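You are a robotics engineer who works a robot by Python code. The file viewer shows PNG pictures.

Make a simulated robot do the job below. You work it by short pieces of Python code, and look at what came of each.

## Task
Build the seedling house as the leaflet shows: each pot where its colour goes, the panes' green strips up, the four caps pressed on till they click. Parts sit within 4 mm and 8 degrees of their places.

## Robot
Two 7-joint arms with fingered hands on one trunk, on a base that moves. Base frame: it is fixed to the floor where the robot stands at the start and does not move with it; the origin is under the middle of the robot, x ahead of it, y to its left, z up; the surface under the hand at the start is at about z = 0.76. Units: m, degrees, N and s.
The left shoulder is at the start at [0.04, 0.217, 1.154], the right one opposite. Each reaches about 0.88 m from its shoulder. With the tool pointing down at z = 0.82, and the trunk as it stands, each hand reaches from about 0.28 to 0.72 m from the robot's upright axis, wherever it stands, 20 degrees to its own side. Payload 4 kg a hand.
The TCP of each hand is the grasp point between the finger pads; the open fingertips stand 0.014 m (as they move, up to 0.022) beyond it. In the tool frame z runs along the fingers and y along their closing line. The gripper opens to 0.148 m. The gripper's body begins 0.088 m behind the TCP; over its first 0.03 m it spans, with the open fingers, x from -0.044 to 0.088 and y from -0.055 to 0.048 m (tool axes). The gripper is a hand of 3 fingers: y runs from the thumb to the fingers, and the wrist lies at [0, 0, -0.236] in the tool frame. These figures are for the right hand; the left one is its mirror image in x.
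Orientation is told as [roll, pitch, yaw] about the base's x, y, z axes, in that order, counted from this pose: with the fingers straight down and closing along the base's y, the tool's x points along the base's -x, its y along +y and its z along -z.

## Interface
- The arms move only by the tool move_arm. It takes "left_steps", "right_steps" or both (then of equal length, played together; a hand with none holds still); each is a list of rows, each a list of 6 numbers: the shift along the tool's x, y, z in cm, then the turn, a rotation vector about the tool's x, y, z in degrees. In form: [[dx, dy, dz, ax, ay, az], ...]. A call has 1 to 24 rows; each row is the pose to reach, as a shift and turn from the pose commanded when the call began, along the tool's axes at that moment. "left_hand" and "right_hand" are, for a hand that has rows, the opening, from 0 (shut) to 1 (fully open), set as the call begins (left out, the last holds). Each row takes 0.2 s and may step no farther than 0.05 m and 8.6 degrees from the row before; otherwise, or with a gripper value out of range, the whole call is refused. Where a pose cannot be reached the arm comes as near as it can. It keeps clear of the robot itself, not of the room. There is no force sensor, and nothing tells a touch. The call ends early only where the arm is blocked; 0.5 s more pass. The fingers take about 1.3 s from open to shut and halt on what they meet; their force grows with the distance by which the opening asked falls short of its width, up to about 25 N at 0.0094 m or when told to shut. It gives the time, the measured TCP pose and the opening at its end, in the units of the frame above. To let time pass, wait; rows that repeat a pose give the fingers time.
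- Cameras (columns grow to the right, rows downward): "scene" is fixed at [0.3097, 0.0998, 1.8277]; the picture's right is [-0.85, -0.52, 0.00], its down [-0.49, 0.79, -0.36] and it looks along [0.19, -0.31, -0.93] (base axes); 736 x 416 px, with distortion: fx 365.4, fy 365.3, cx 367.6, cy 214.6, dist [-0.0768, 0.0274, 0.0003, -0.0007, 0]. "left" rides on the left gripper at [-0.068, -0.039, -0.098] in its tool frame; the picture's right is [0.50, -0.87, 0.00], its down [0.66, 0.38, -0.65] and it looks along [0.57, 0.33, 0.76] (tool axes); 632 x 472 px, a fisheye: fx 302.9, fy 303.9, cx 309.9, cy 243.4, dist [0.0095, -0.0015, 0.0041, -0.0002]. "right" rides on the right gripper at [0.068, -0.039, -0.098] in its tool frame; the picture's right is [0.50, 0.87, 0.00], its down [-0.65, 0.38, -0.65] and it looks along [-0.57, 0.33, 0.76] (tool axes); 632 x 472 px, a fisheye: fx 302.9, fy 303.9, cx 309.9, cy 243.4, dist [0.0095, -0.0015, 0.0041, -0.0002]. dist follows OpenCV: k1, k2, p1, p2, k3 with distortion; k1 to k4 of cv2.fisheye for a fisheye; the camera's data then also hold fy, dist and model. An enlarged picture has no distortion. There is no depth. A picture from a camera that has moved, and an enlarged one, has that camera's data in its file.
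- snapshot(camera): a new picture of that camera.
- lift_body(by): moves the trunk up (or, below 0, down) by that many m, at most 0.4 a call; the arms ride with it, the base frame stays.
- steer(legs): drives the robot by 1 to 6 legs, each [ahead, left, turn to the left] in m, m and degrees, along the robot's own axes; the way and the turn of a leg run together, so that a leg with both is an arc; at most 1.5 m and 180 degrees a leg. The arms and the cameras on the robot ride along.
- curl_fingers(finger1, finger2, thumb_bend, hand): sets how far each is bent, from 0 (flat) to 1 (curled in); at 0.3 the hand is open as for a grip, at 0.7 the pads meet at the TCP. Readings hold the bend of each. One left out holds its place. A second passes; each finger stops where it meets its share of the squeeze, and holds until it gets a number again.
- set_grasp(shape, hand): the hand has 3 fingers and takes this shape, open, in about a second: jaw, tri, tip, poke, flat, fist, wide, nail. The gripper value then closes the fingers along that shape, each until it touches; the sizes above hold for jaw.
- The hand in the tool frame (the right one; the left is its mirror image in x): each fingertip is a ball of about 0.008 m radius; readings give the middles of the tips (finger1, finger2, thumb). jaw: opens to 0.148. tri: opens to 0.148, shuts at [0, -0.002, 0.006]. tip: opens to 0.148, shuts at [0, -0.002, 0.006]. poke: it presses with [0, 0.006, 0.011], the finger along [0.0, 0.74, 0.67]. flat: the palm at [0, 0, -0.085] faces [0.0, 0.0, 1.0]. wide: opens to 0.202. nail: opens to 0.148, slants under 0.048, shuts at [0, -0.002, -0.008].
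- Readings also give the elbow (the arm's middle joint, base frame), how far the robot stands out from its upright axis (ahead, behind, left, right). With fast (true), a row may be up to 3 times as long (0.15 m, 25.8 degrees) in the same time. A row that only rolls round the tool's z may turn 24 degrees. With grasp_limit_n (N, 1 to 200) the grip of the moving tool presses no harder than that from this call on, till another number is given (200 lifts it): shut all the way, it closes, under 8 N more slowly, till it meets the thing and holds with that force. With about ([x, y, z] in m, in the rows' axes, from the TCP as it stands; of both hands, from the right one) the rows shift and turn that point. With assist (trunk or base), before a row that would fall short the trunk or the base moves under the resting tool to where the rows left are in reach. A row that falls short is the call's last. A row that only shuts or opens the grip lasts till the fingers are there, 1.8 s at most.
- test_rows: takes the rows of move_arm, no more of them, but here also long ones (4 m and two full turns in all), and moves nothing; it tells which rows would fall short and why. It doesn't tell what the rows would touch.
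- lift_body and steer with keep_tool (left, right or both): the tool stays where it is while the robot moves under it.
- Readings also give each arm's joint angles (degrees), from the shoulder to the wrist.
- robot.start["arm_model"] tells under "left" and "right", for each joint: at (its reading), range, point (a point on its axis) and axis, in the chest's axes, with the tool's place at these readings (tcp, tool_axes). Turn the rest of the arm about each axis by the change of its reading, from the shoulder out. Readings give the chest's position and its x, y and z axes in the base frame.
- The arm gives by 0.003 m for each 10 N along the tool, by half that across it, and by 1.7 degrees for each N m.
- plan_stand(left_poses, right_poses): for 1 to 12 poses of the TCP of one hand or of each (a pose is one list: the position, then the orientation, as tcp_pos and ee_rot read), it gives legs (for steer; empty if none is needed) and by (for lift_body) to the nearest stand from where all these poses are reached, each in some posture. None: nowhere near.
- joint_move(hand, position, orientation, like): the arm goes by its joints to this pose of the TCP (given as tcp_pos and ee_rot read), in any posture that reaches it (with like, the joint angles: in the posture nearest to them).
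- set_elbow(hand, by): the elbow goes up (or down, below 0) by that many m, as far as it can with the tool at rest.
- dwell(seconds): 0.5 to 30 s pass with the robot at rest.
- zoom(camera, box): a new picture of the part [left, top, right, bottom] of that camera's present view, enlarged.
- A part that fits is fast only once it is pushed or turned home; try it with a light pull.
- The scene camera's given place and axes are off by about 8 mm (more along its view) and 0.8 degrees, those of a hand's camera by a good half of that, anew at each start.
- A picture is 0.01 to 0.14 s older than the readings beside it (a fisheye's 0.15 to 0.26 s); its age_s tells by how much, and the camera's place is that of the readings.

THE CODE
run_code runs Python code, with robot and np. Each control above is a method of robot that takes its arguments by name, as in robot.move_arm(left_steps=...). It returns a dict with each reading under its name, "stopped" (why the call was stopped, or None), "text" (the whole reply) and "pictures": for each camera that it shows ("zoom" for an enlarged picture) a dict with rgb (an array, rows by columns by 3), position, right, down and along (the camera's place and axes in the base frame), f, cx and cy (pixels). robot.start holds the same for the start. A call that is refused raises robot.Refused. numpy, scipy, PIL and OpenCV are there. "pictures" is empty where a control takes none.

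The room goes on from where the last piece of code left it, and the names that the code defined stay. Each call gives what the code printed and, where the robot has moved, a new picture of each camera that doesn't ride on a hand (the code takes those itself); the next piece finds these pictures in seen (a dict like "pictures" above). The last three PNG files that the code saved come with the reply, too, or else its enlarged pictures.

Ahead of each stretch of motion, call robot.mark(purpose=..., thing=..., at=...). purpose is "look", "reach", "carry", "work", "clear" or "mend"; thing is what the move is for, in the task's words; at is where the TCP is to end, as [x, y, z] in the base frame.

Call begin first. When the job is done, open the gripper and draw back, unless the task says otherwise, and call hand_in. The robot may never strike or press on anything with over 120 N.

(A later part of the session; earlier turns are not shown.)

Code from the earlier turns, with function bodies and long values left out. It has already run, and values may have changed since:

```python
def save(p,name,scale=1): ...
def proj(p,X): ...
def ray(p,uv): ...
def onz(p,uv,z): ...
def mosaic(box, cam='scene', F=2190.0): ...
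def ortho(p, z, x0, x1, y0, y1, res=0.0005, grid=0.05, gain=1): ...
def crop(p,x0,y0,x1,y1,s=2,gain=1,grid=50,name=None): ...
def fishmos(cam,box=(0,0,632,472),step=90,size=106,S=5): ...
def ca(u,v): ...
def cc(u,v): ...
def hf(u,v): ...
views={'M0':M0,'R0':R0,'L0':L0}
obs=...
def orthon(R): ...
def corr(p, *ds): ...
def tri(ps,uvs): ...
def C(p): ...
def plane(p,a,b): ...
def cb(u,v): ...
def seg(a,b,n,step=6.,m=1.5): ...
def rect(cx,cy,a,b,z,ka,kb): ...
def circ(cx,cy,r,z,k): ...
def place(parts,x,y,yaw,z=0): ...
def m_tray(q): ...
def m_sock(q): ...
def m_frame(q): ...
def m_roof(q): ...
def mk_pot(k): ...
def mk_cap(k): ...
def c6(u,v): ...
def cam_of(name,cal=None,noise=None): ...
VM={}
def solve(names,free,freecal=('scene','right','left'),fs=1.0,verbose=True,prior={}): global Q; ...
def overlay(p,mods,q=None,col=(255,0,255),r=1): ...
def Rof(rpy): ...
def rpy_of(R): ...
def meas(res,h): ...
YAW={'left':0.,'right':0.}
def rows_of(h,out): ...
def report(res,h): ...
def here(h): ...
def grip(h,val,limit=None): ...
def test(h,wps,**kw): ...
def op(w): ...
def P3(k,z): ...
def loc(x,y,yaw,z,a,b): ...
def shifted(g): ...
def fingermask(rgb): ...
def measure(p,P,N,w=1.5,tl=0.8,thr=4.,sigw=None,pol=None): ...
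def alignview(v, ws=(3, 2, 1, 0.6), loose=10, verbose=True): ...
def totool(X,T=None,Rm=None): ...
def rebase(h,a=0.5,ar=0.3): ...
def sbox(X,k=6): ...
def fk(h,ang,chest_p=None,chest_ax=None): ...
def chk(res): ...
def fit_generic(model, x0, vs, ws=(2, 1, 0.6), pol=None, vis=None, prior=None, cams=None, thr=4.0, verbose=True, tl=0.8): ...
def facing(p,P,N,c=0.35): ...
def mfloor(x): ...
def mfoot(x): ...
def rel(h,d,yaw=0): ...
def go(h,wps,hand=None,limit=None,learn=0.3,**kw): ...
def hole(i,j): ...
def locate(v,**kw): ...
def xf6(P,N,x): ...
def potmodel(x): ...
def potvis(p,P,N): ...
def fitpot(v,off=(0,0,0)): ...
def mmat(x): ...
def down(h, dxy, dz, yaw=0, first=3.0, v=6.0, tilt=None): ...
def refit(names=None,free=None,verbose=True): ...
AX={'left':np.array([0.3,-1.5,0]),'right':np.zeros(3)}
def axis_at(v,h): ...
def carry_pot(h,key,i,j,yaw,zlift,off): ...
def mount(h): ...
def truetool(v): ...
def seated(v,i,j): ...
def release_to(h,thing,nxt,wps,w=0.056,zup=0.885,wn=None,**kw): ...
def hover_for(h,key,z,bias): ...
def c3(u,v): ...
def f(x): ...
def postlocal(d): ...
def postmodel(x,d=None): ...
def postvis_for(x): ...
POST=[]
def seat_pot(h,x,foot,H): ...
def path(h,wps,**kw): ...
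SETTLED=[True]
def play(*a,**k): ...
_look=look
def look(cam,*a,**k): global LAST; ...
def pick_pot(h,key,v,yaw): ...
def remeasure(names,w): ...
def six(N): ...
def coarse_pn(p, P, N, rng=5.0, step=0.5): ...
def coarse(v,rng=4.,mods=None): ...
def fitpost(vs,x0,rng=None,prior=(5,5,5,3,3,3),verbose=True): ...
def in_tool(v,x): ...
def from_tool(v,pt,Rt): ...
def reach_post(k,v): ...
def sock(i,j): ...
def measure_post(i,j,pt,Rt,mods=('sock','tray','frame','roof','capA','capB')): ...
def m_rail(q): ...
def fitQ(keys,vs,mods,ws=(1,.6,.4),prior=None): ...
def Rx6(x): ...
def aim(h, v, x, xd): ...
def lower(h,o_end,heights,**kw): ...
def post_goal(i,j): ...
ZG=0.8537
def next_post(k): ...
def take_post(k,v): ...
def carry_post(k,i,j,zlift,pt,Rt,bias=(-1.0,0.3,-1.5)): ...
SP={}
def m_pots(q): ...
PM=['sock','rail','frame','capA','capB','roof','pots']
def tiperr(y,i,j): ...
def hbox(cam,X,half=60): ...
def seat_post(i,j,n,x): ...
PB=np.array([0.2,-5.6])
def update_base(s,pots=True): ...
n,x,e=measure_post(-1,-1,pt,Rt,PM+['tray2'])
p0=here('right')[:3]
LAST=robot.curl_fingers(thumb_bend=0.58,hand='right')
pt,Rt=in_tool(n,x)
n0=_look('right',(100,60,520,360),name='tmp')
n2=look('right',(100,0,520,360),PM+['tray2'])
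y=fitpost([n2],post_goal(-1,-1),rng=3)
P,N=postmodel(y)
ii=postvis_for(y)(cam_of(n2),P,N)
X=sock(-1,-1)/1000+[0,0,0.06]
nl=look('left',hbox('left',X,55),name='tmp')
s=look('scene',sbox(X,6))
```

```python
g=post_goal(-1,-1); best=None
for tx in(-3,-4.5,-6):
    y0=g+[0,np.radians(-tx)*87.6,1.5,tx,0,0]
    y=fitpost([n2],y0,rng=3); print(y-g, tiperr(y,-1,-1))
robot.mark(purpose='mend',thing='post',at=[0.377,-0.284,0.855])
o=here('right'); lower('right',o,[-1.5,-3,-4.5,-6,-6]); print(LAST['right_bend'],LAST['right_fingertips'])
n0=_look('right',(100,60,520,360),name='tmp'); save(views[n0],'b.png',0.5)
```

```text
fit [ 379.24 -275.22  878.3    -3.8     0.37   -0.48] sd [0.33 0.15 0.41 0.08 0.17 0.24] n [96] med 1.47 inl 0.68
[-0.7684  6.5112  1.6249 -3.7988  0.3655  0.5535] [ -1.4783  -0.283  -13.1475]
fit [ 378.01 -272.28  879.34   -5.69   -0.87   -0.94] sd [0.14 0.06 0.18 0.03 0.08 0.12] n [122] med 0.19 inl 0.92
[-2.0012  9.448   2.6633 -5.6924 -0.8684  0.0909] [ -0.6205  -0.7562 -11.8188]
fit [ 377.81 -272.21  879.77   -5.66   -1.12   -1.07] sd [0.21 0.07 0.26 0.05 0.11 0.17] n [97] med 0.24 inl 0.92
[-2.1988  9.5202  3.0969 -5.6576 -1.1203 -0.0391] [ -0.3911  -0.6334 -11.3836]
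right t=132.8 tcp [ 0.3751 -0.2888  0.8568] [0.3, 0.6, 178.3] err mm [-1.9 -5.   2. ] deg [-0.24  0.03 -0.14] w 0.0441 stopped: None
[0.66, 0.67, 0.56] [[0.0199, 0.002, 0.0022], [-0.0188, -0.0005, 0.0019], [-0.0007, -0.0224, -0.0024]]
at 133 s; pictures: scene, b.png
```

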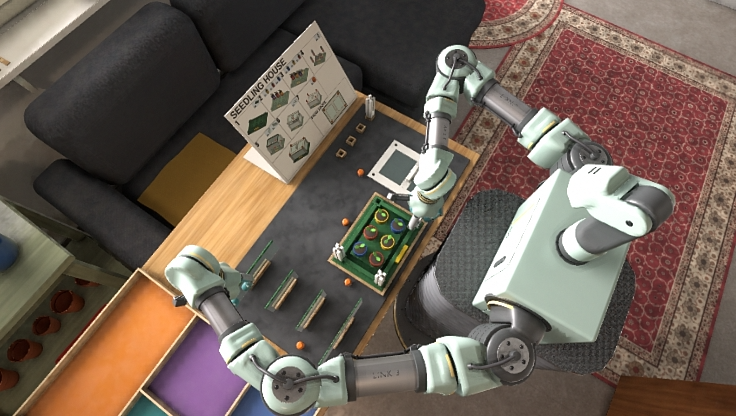

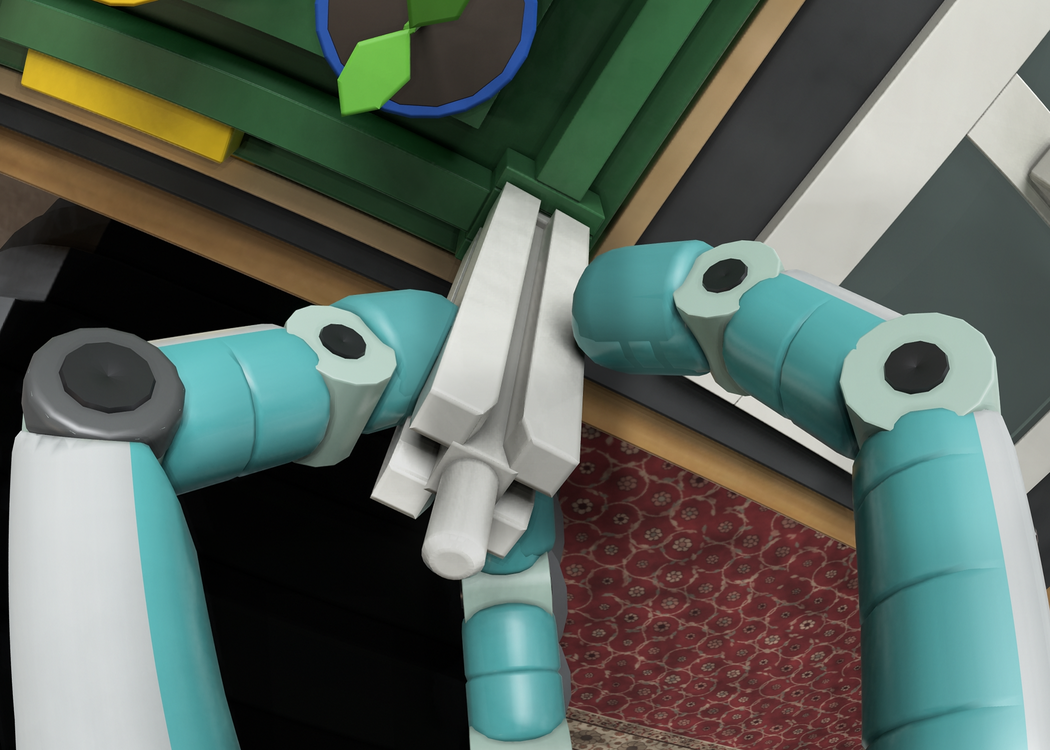

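```python
grip('right',op(0.066)); print(LAST['right_bend'],LAST['right_fingertips'])
n0=_look('right',(100,60,520,360),name='tmp'); save(views[n0],'b.png',0.5)
```

```text
right t=134.6 tcp [ 0.3757 -0.2841  0.8542] [0.4, 0.6, 178.3] err mm [-1.3 -0.3 -0.6] deg [-0.34  0.04 -0.14] w 0.0652 stopped: None
[0.53, 0.52, 0.52] [[0.0347, 0.0201, 0.006], [-0.0352, 0.0198, 0.0058], [-0.0004, -0.0406, 0.0057]]
at 135 s; pictures: scene, b.png
```

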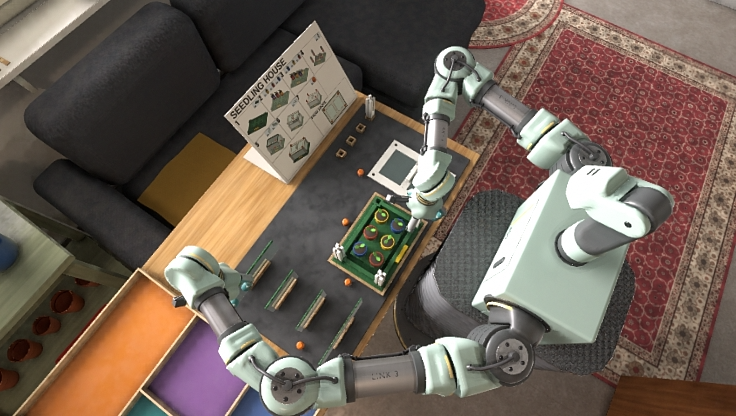

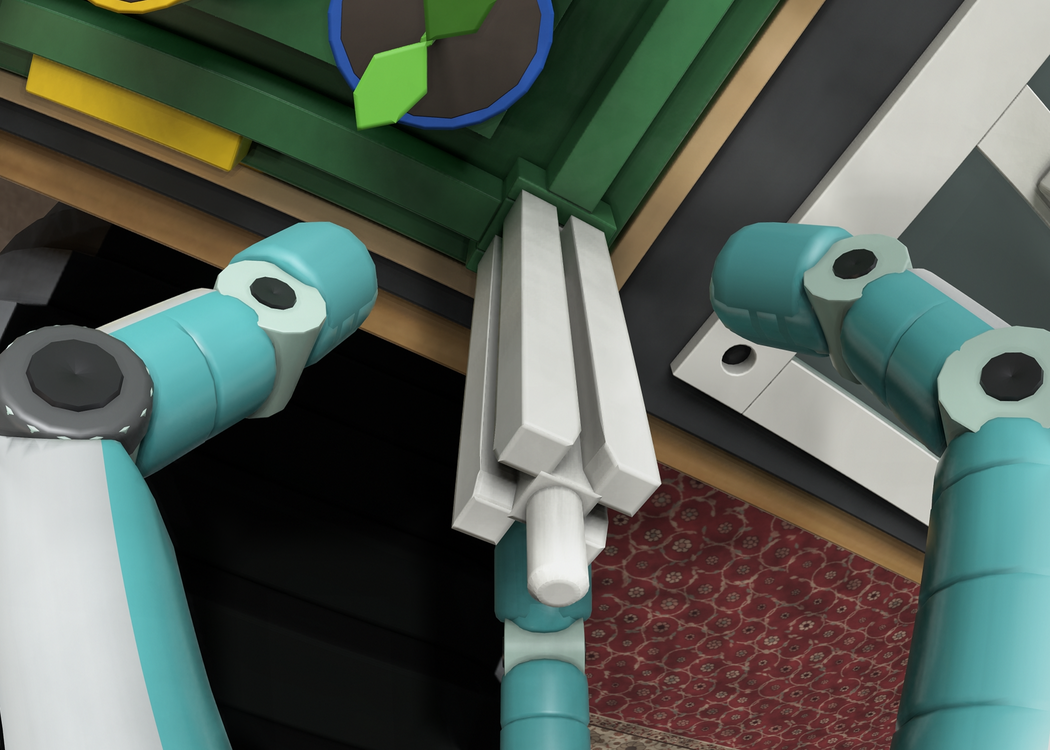

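```python
k=3; p0=here('right')[:3]; t=np.r_[(POST[k][:2]+PB)/1000,0.908]
robot.mark(purpose='reach',thing='post',at=[float(t[0]),float(t[1]),ZG])
go('right',[([p0[0],p0[1],0.945],YAW['right']),([t[0],t[1],0.945],179),(t,[0.25,0,179.1])],blend=0.025,vstart=0.012,vend=0.008,learn=0)
n=_look('right',(140,40,480,360),['post3','roof']); locate(n)
x=fitpost([n],POST[k]); print('post moved by',(x-POST[k]).round(2)); save(overlay(cam_of(n),VM[n],r=2),'a.png',0.5)
s=look('scene',sbox(hole(0,0.1)+[0,0,0.03],4.2)); update_base(s)
for ij in((1,1),(-1,1),(-1,-1)): print(ij,(fitpost([s],post_goal(*ij),prior=(3,3,.3,1,1,3),verbose=False)-post_goal(*ij)).round(2))
print({ij:(SP[ij]-hole(*ij)[:2]*1000).round(1) for ij in SP})
save(views[s],'b.png',2)
```

```text
right t=138.5 tcp [ 0.7053 -0.5606  0.9068] [-0.1, -0.1, 179.3] err mm [-1.5 -2.5 -1.2] deg [0.35 0.1  0.2 ] w 0.0652 stopped: None
R70 offset [-4.06 -0.37 -2.48 -0.11 -0.05 -0.  ] n 172 med 0.24 inl 0.88
  true - read (world mm) [-0.33  4.47  1.64]
fit [ 706.59 -552.46  868.04   -0.05    0.06   -0.88] sd [0.11 0.07 0.24 0.05 0.06 0.12] n [157] med 0.23 inl 0.94
post moved by [-0.01  0.   -0.03 -0.01 -0.02  0.1 ]
fit [ 449.52 -178.33   -1.05] sd [0.05 0.06 0.04] n [235] med 0.48 inl 0.68
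(1, 1) [ 0.48 -0.13  0.04  0.05  0.17 -0.35]
(-1, 1) [ 0.3   0.13  0.01  0.01  0.21 -0.66]
(-1, -1) [-0.01  0.06 -0.02 -0.18  0.1  -0.53]
{(1, 1): array([-0.1, -0.1]), (1, 0): array([0.9, 0.5]), (1, -1): array([ 0.4, -0.5]), (-1, 1): array([-0.2, -0.3]), (-1, 0): array([-0.7, -0.3]), (-1, -1): array([ 0.6, -0.9])}
at 139 s; pictures: scene, a.png, b.png
```

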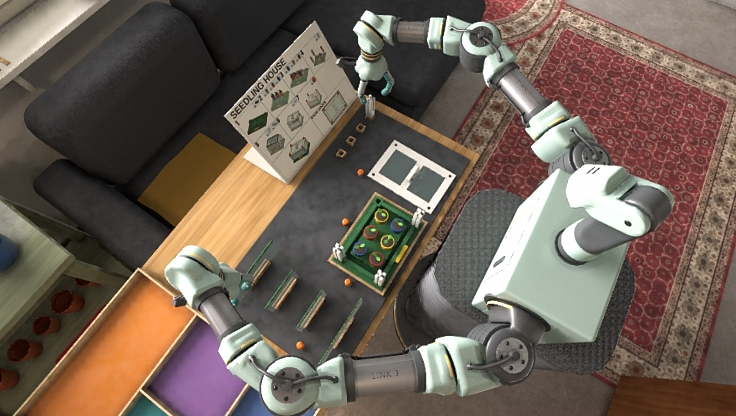

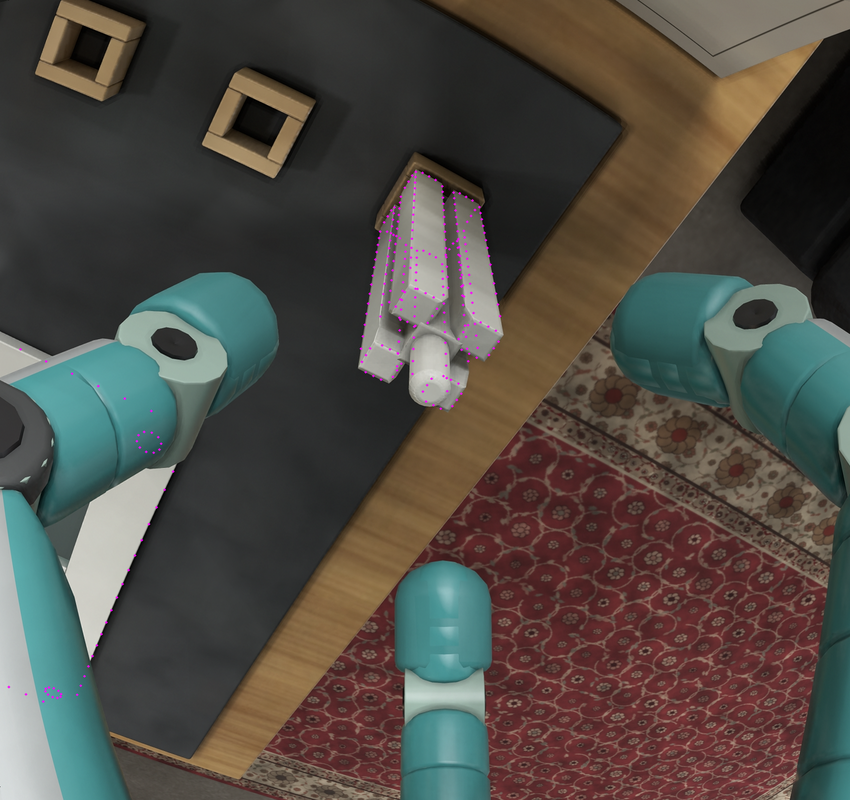

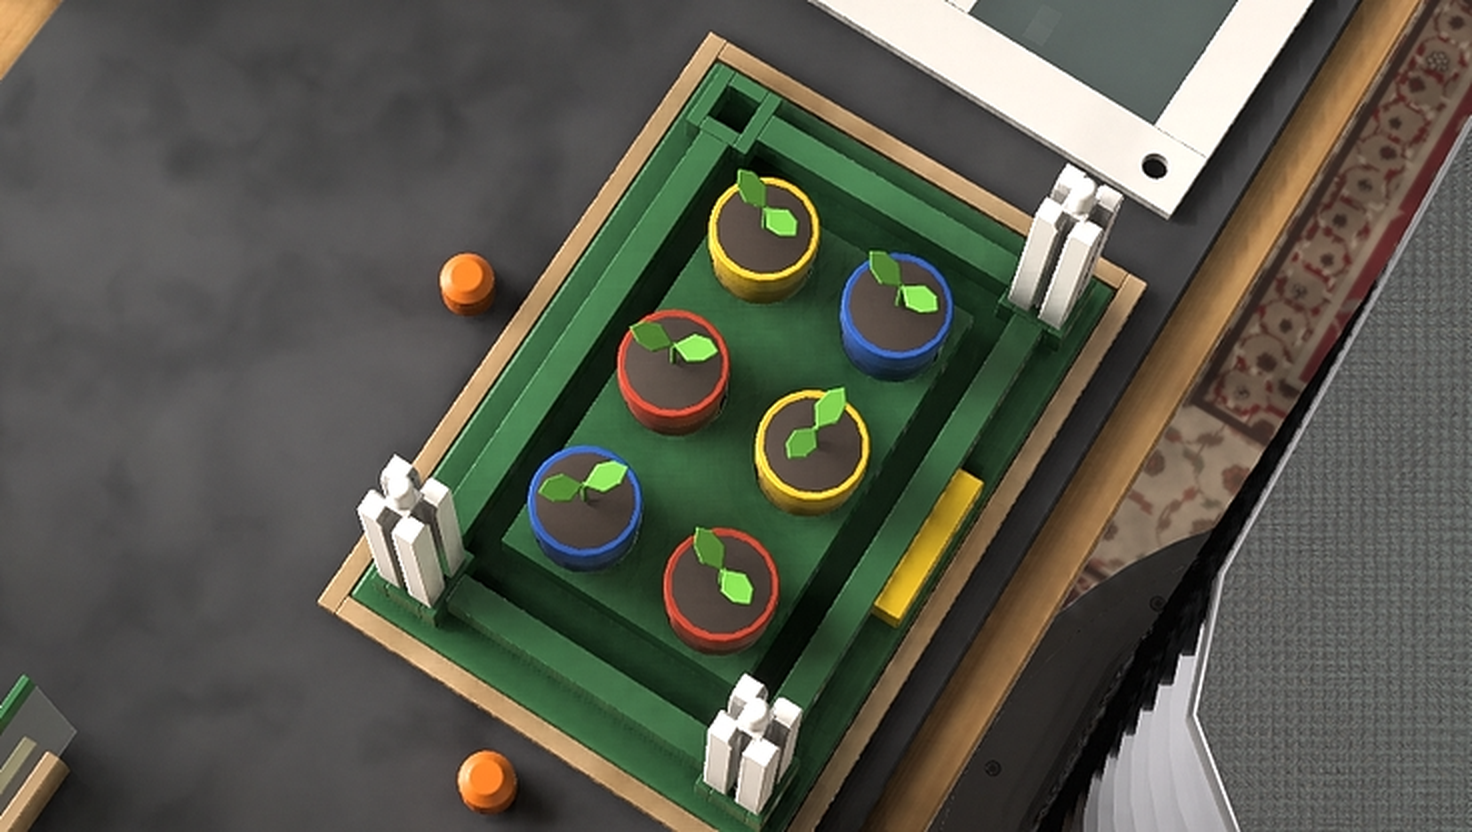

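```python
def take_post(k,v,limit=8):
    T,R=truetool(v); d=POST[k][:3]-(axis_at(v,'right')+R@[0,-2.5,0]); print('move',d[:2])
    o=rel('right',[d[0],d[1],0]); o[2]=ZG; o1=o.copy(); o1[2]+=0.04
    go('right',[(o1[:3],o[3:]),(o[:3],o[3:])],hand=op(0.044),blend=0.01,vend=0.008,vstart=0.012,learn=0)
    n=_look('right',(200,100,420,350),name='tmp'); x=fitpost(['tmp'],POST[k],rng=5); save(views[n],'c.png',0.6)
    off=in_tool('tmp',x)[0]-AX['right']-[0,-2.5,0]; print('off',off)
    assert np.hypot(*off[:2])<2
    play('right',np.array([here('right')]*3),hand=0.0,limit=limit); print(LAST['right_fingertips'],LAST['right_bend'])
    n=_look('right',(200,100,420,350),name='tmp'); x=fitpost(['tmp'],x,rng=3); save(views[n],'c.png',0.6)
    assert np.abs(x[3:5]).max()<2.5
    return in_tool('tmp',x)
pt,Rt=take_post(3,n)
PM=['sock','rail','frame','capA','capB','capD','roof','pots','tray2']
n,x,e=carry_post(3,1,-1,0.912,pt,Rt,bias=(-1.0,2.0,-0.5))
```

```text
move [0.3045 0.871 ]
right t=139.7 tcp [ 0.7073 -0.5581  0.8522] [-0.1, -0.1, 179.3] err mm [ 0.2 -0.9 -1.5] deg [0.35 0.1  0.2 ] w 0.044 stopped: None
fit [ 706.57 -556.44  864.6     0.05   -0.15   -1.04] sd [0.12 0.07 0.16 0.05 0.06 0.11] n [149] med 0.18 inl 0.95
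off [ -0.4606  -0.0768 -13.78  ]
right t=141.9 tcp [ 0.7064 -0.5575  0.8511] [-0.1, -0.1, 179.3] err mm [-0.7 -0.3 -2.6] deg [0.35 0.1  0.2 ] w 0.0227 stopped: None
[[0.0167, 0.0092, 0.006], [-0.0179, 0.0095, 0.0046], [-0.0004, -0.0175, 0.005]] [0.64, 0.64, 0.64]
fit [ 706.15 -558.81  866.71    1.16    0.35    2.32] sd [0.15 0.1  0.19 0.05 0.07 0.13] n [125] med 0.22 inl 0.97
right t=145.0 tcp [ 0.5136 -0.2868  0.8799] [0.2, 0.0, 179.3] err mm [-1.2  0.  -1.9] deg [ 0.05 -0.    0.2 ] w 0.024 stopped: None
R74 offset [-1.24 -0.67 -2.94 -0.03  0.02 -0.02] n 275 med 0.59 inl 0.85
  true - read (world mm) [1.51 2.28 1.78]
fit [ 515.63 -284.87  896.04    0.13    0.42    0.74] sd [0.21 0.13 0.25 0.07 0.11 0.18] n [122] med 0.59 inl 0.88
in tool [ -1.57   0.7  -16.25] tip-socket [-0.4  -0.55  4.37] tilt [0.13 0.42] yaw err 1.78
at 145 s; pictures: scene, c.png, a.png
```

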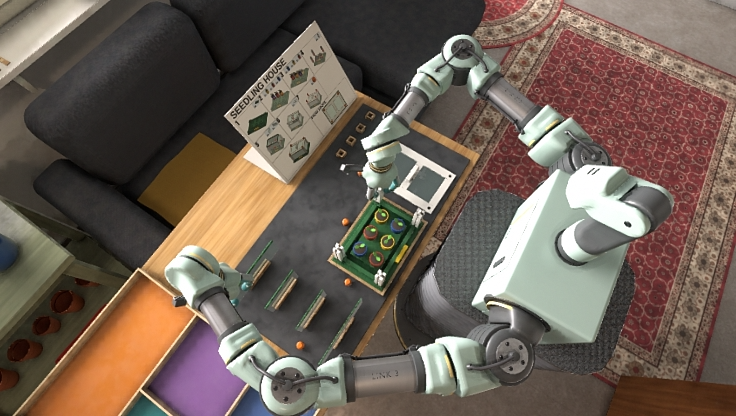

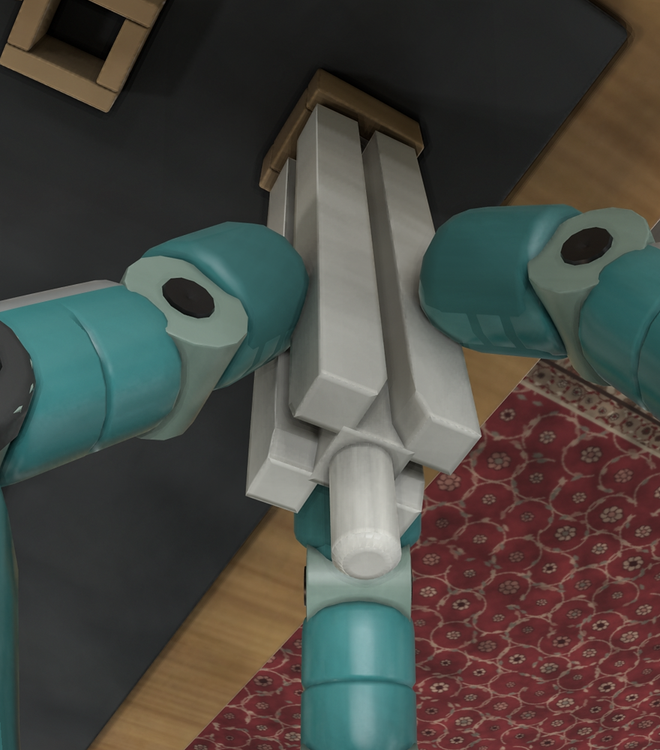

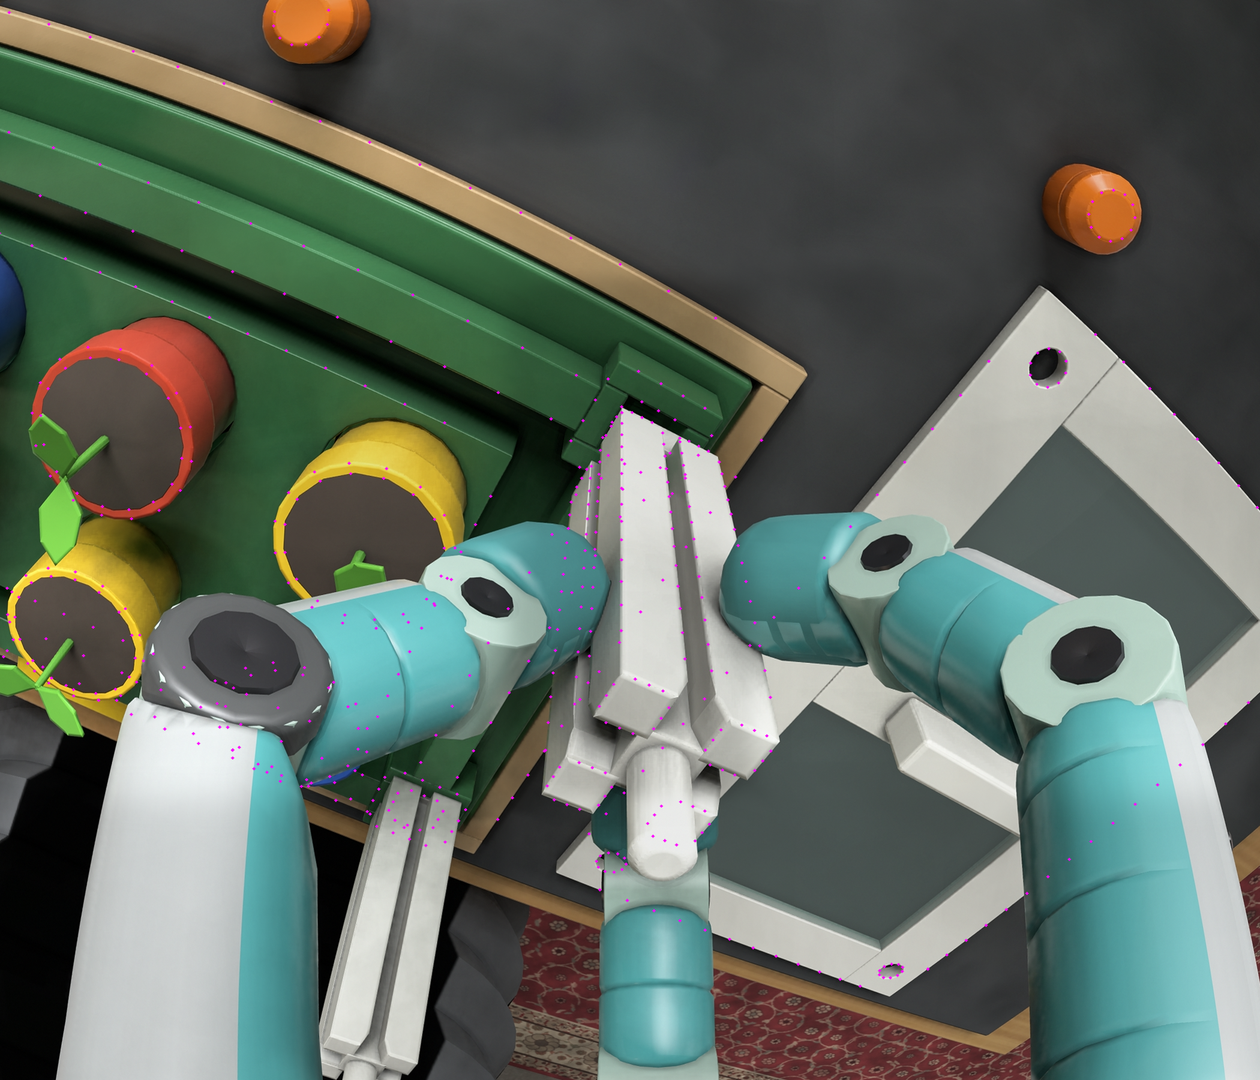

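```python
x1=fitpost([n],x); s=look('scene',sbox(sock(1,-1)/1000+[0,0,0.03],6)); x2=fitpost([n,s],x1)
print(tiperr(x1,1,-1),tiperr(x2,1,-1))
assert np.abs(tiperr(x1,1,-1)-tiperr(x2,1,-1)).max()<0.6
oe=aim('right',n,x1,post_goal(1,-1)); print((oe-here('right')).round(4))
lower('right',oe,[18.5,17.5,15.5,12.5,9,6,3,-0.5])
pt,Rt=in_tool(n,x1)
n,x,e=measure_post(1,-1,pt,Rt,PM); print('above seat',x[2]-post_goal(1,-1)[2])
```

```text
fit [ 515.63 -284.86  896.04    0.12    0.43    0.73] sd [0.21 0.13 0.25 0.07 0.11 0.18] n [122] med 0.59 inl 0.88
fit [ 515.59 -284.91  895.97    0.15    0.44    0.56] sd [0.08 0.06 0.1  0.05 0.06 0.15] n [122, 125] med 0.64 inl 0.78
[-0.4017 -0.5461  4.3686] [-0.4752 -0.5559  4.2974]
[-0.0002  0.0007 -0.0194  0.1124  0.4294 -1.7795]
right t=147.5 tcp [ 0.514  -0.287   0.8621] [0.5, 0.4, 177.3] err mm [-0.5 -0.8  0.1] deg [-0.14  0.04 -0.02] w 0.0233 stopped: None
R76 offset [-1.3  -1.24 -2.78 -0.1   0.06 -0.03] n 232 med 0.62 inl 0.86
  true - read (world mm) [1.84 2.42 1.29]
fit [ 514.34 -284.24  877.71    0.15   -0.59   -0.08] sd [0.19 0.11 0.23 0.06 0.09 0.18] n [124] med 0.47 inl 0.87
in tool [ -1.56   0.84 -16.27] tip-socket [  0.13   0.14 -13.96] tilt [ 0.15 -0.59] yaw err 0.97
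above seat 1.032033888752153
at 148 s; pictures: scene, a.png
```

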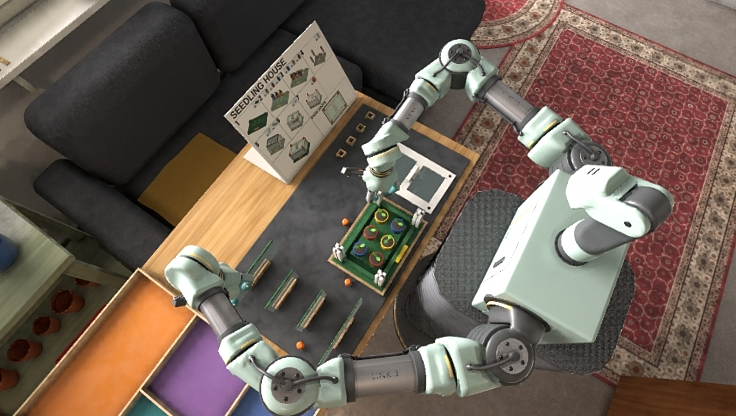

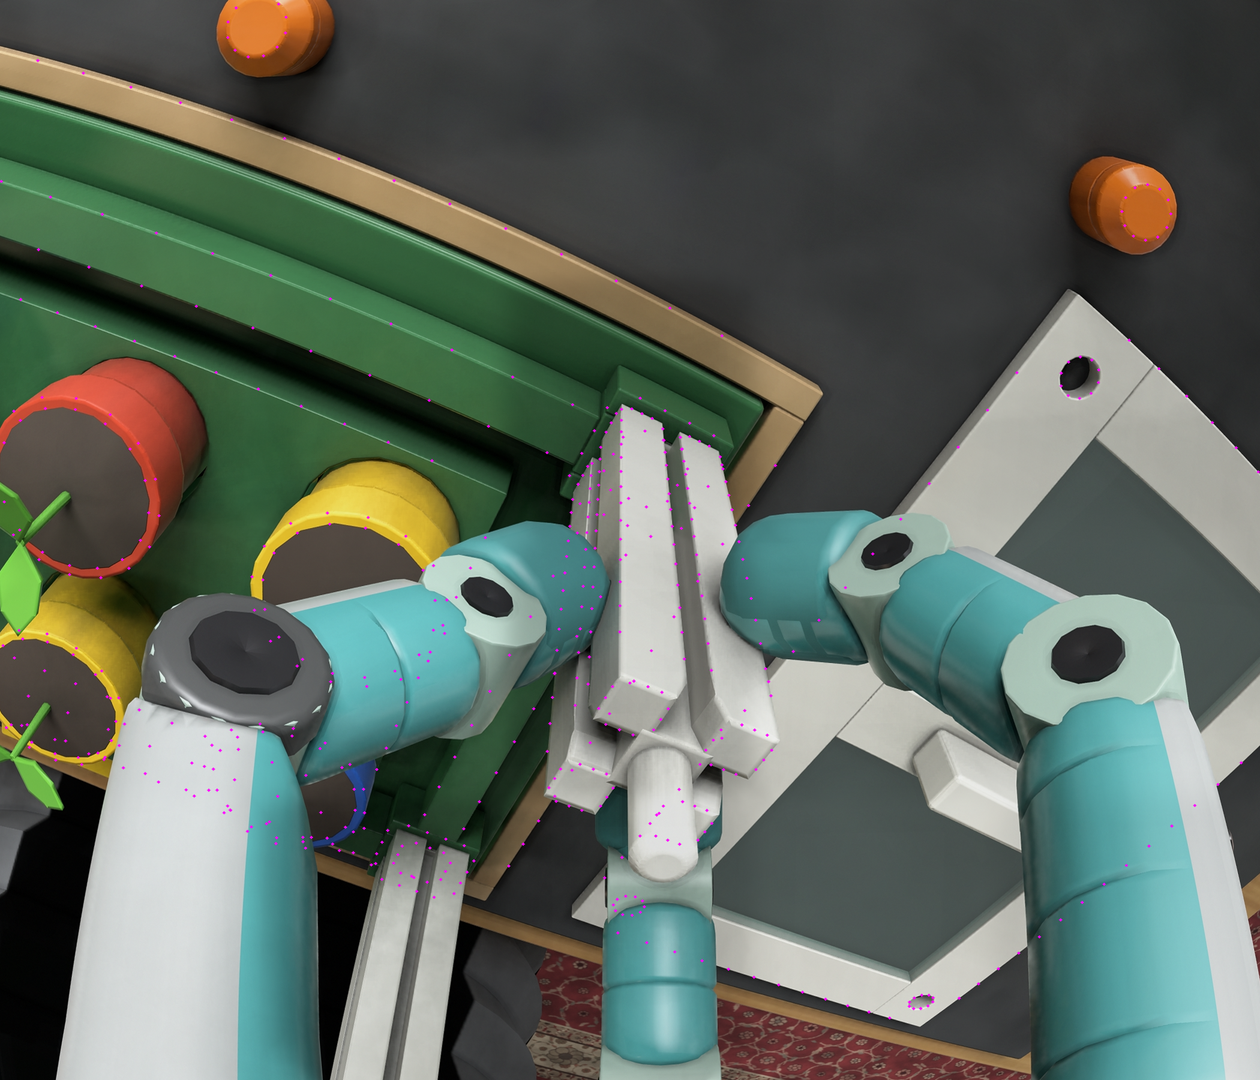

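```python
p0=here('right')[:3]
robot.mark(purpose='clear',thing='post',at=[0.43,-0.53,0.96])
o=rel('right',[0,0,-0.8]); play('right',np.array([o]*3),hand=op(0.066)); print(LAST['right_bend'],LAST['right_fingertips'])
assert max(LAST['right_bend'])<0.56
go('right',[([p0[0],p0[1],0.945],YAW['right']),([0.43,-0.53,0.96],87)],blend=0.03,vstart=0.012,learn=0)
s=look('scene',sbox(hole(0,0.0)+[0,0,0.04],4.0),name='SP4'); update_base(s)
n=look('right',(60,60,580,420),['sock','rail','frame','roof','pots','capA','capD'],name='R5'); locate(n)
HP={}
for ij in((1,1),(-1,1),(-1,-1),(1,-1)):
    HP[ij]=fitpost([s,n],post_goal(*ij),prior=(3,3,.5,1,1,3)); print(ij,(HP[ij]-post_goal(*ij)).round(2))
save(overlay(cam_of(n),VM[n],r=2),'a.png',0.55); save(views[s],'b.png',2)
```

```text
right t=149.8 tcp [ 0.5155 -0.2861  0.8599] [0.5, 0.4, 177.3] err mm [ 1.   0.1 -1.3] deg [-0.14  0.04 -0.02] w 0.0658 stopped: None
[0.53, 0.52, 0.52] [[0.0357, 0.0204, 0.0059], [-0.0354, 0.0215, 0.0062], [-0.0005, -0.0407, 0.0054]]
right t=153.5 tcp [ 0.4291 -0.53    0.9593] [0.0, 0.3, 86.9] err mm [-0.9  0.  -0.7] deg [-0.3   0.02 -0.1 ] w 0.0658 stopped: None
fit [ 449.59 -178.33   -1.09] sd [0.06 0.06 0.05] n [230] med 0.67 inl 0.60
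R5 offset [-1.6   1.66  0.1  -0.05  0.02  0.05] n 376 med 0.59 inl 0.83
  true - read (world mm) [0.82 1.91 1.  ]
fit [519.68 -75.14 876.71   0.07   0.21  -1.43] sd [0.08 0.09 0.16 0.11 0.11 0.33] n [157, 15] med 0.39 inl 0.94
(1, 1) [ 0.45 -0.07  0.04  0.07  0.21 -0.34]
fit [384.   -72.36 876.92   0.2    0.13  -1.59] sd [0.05 0.09 0.06 0.16 0.06 0.16] n [152, 158] med 0.42 inl 0.90
(-1, 1) [ 0.07  0.15  0.25  0.2   0.13 -0.5 ]
fit [ 379.85 -281.55  876.84   -0.08    0.06   -1.63] sd [0.05 0.08 0.06 0.09 0.05 0.16] n [135, 157] med 0.48 inl 0.88
(-1, -1) [-0.1   0.04  0.16 -0.08  0.06 -0.54]
fit [ 515.23 -284.21  876.89   -0.11   -0.01   -2.4 ] sd [0.09 0.12 0.12 0.13 0.09 0.25] n [155, 61] med 0.41 inl 0.88
(1, -1) [-0.02 -0.05  0.22 -0.11 -0.01 -1.31]
at 154 s; pictures: scene, a.png, b.png
```

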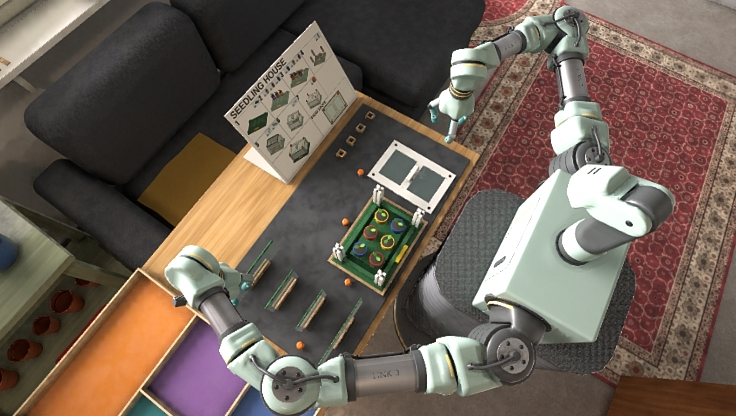

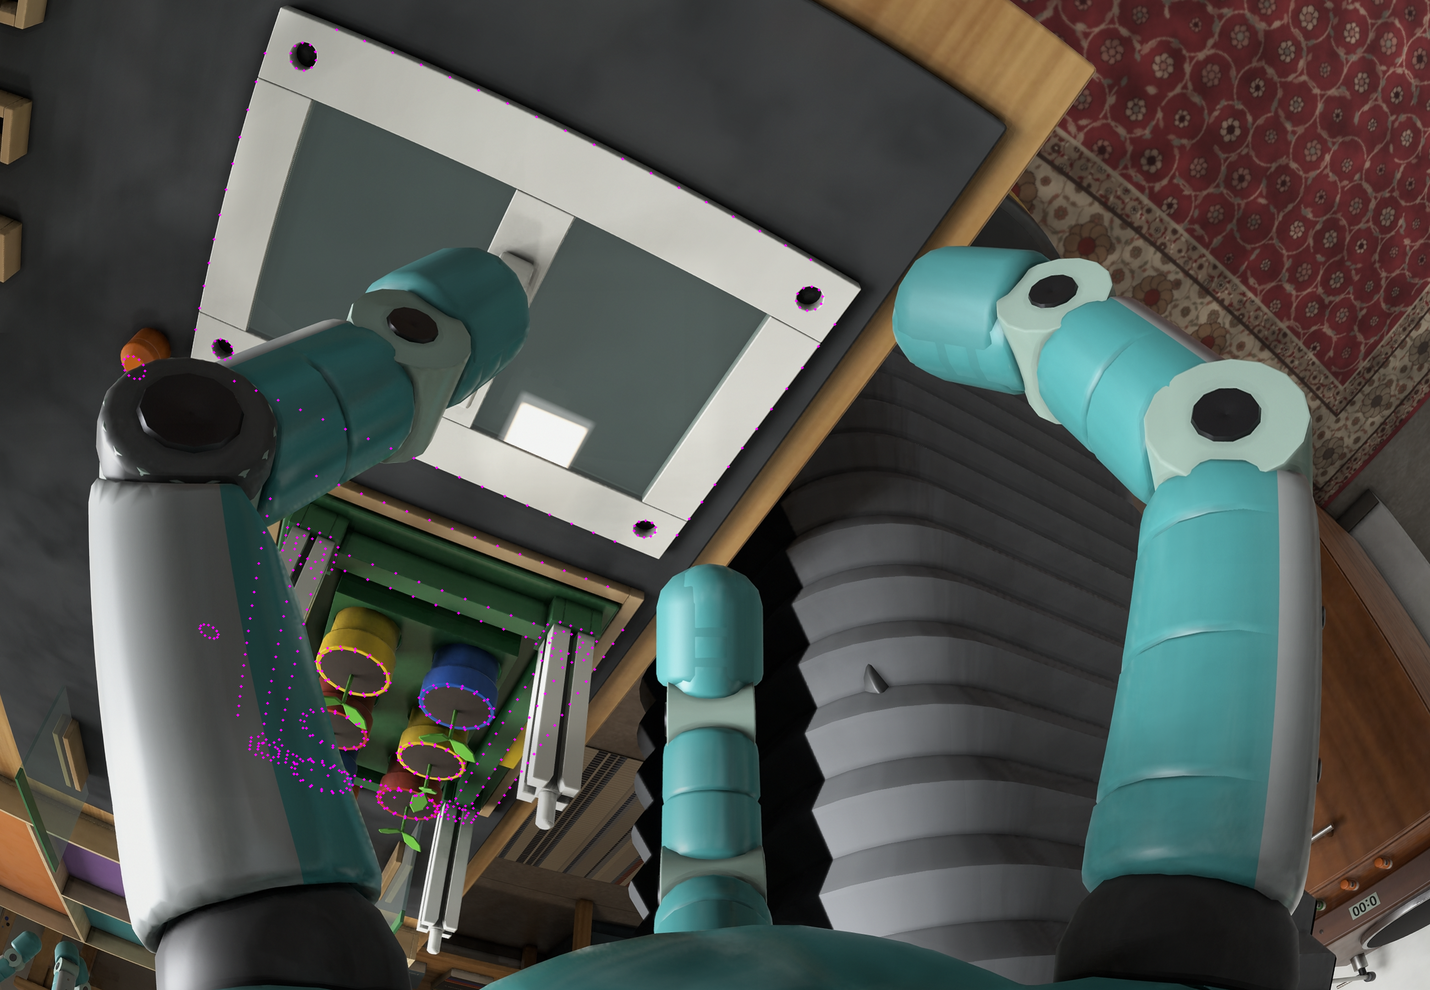

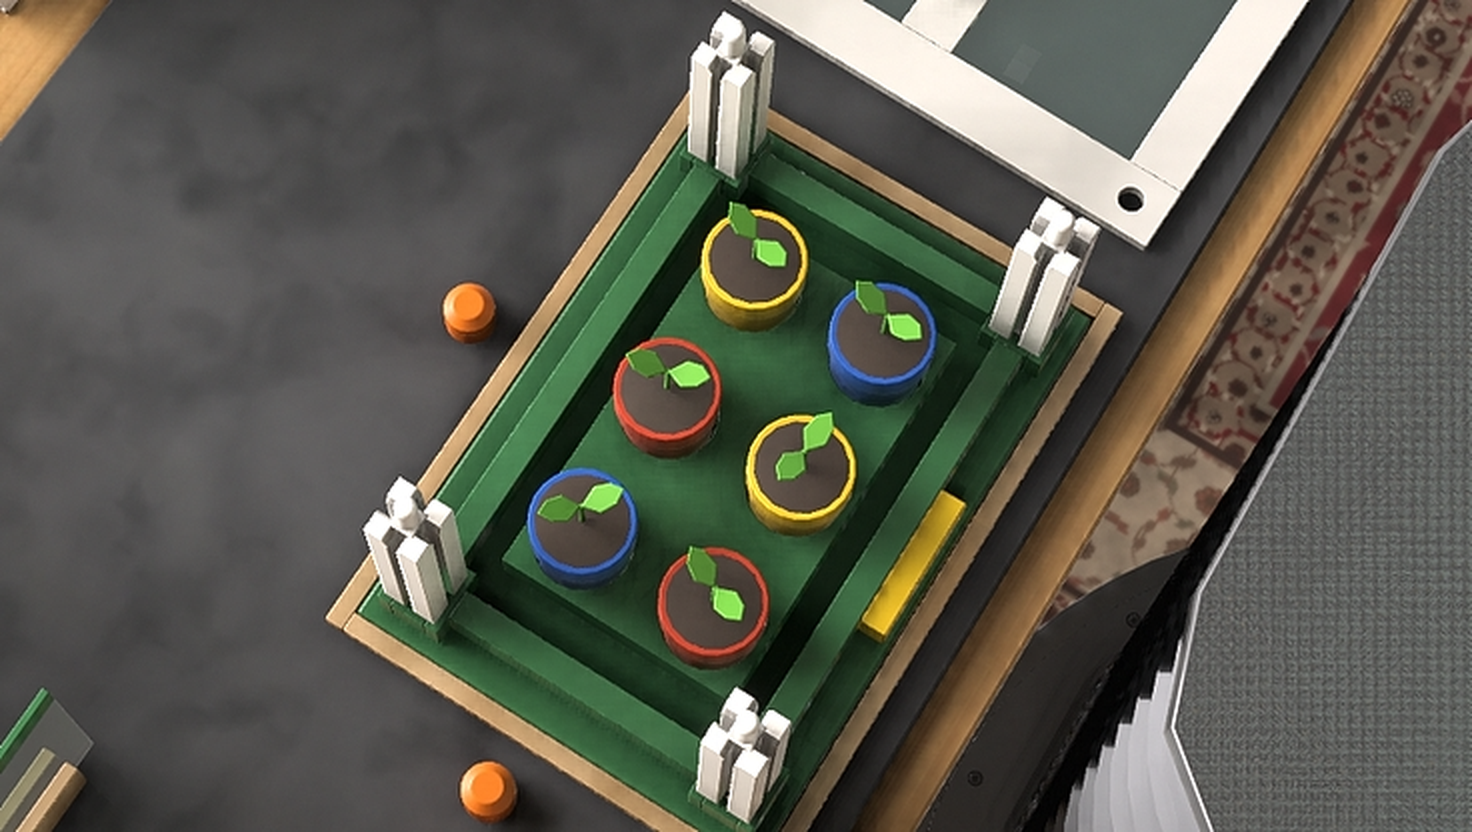

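```python
m_,l0,l1=cam_of('M0'),cam_of('L0'),cam_of('L1')
for k in('p1R','p1L','p2R','p2L','p3R'): print(k,tri([m_,l0],[obs['M0'][k],obs['L0'][k]])*1000)
print('p3L',onz(l0,[obs['L0']['p3L']],0.8525)*1000,'p4',onz(cam_of('L2'),[c6(633,306)],0.8525)*1000,onz(cam_of('L8'),[hf(803,168),hf(1040,692)],0.8525)*1000)
crop(views['R54'],0,50,750,560,2,1.6,name='a.png')
crop(views['L8'],1480,240,1950,860,2,1.3,name='b.png');
```

```text
p1R [398.2721   2.1323 848.9814]
p1L [401.4462 199.1036 849.5035]
p2R [498.3017  37.3134 850.4675]
p2L [500.2625 160.1662 850.8074]
p3R [597.9077  35.3771 851.5163]
p3L [[600.5088 158.1465 852.5   ]] p4 [[696.7329  -3.2074 852.5   ]] [[700.548  194.4444 852.5   ]
 [696.6643  -2.3846 852.5   ]]
at 154 s; pictures: a.png, b.png
```

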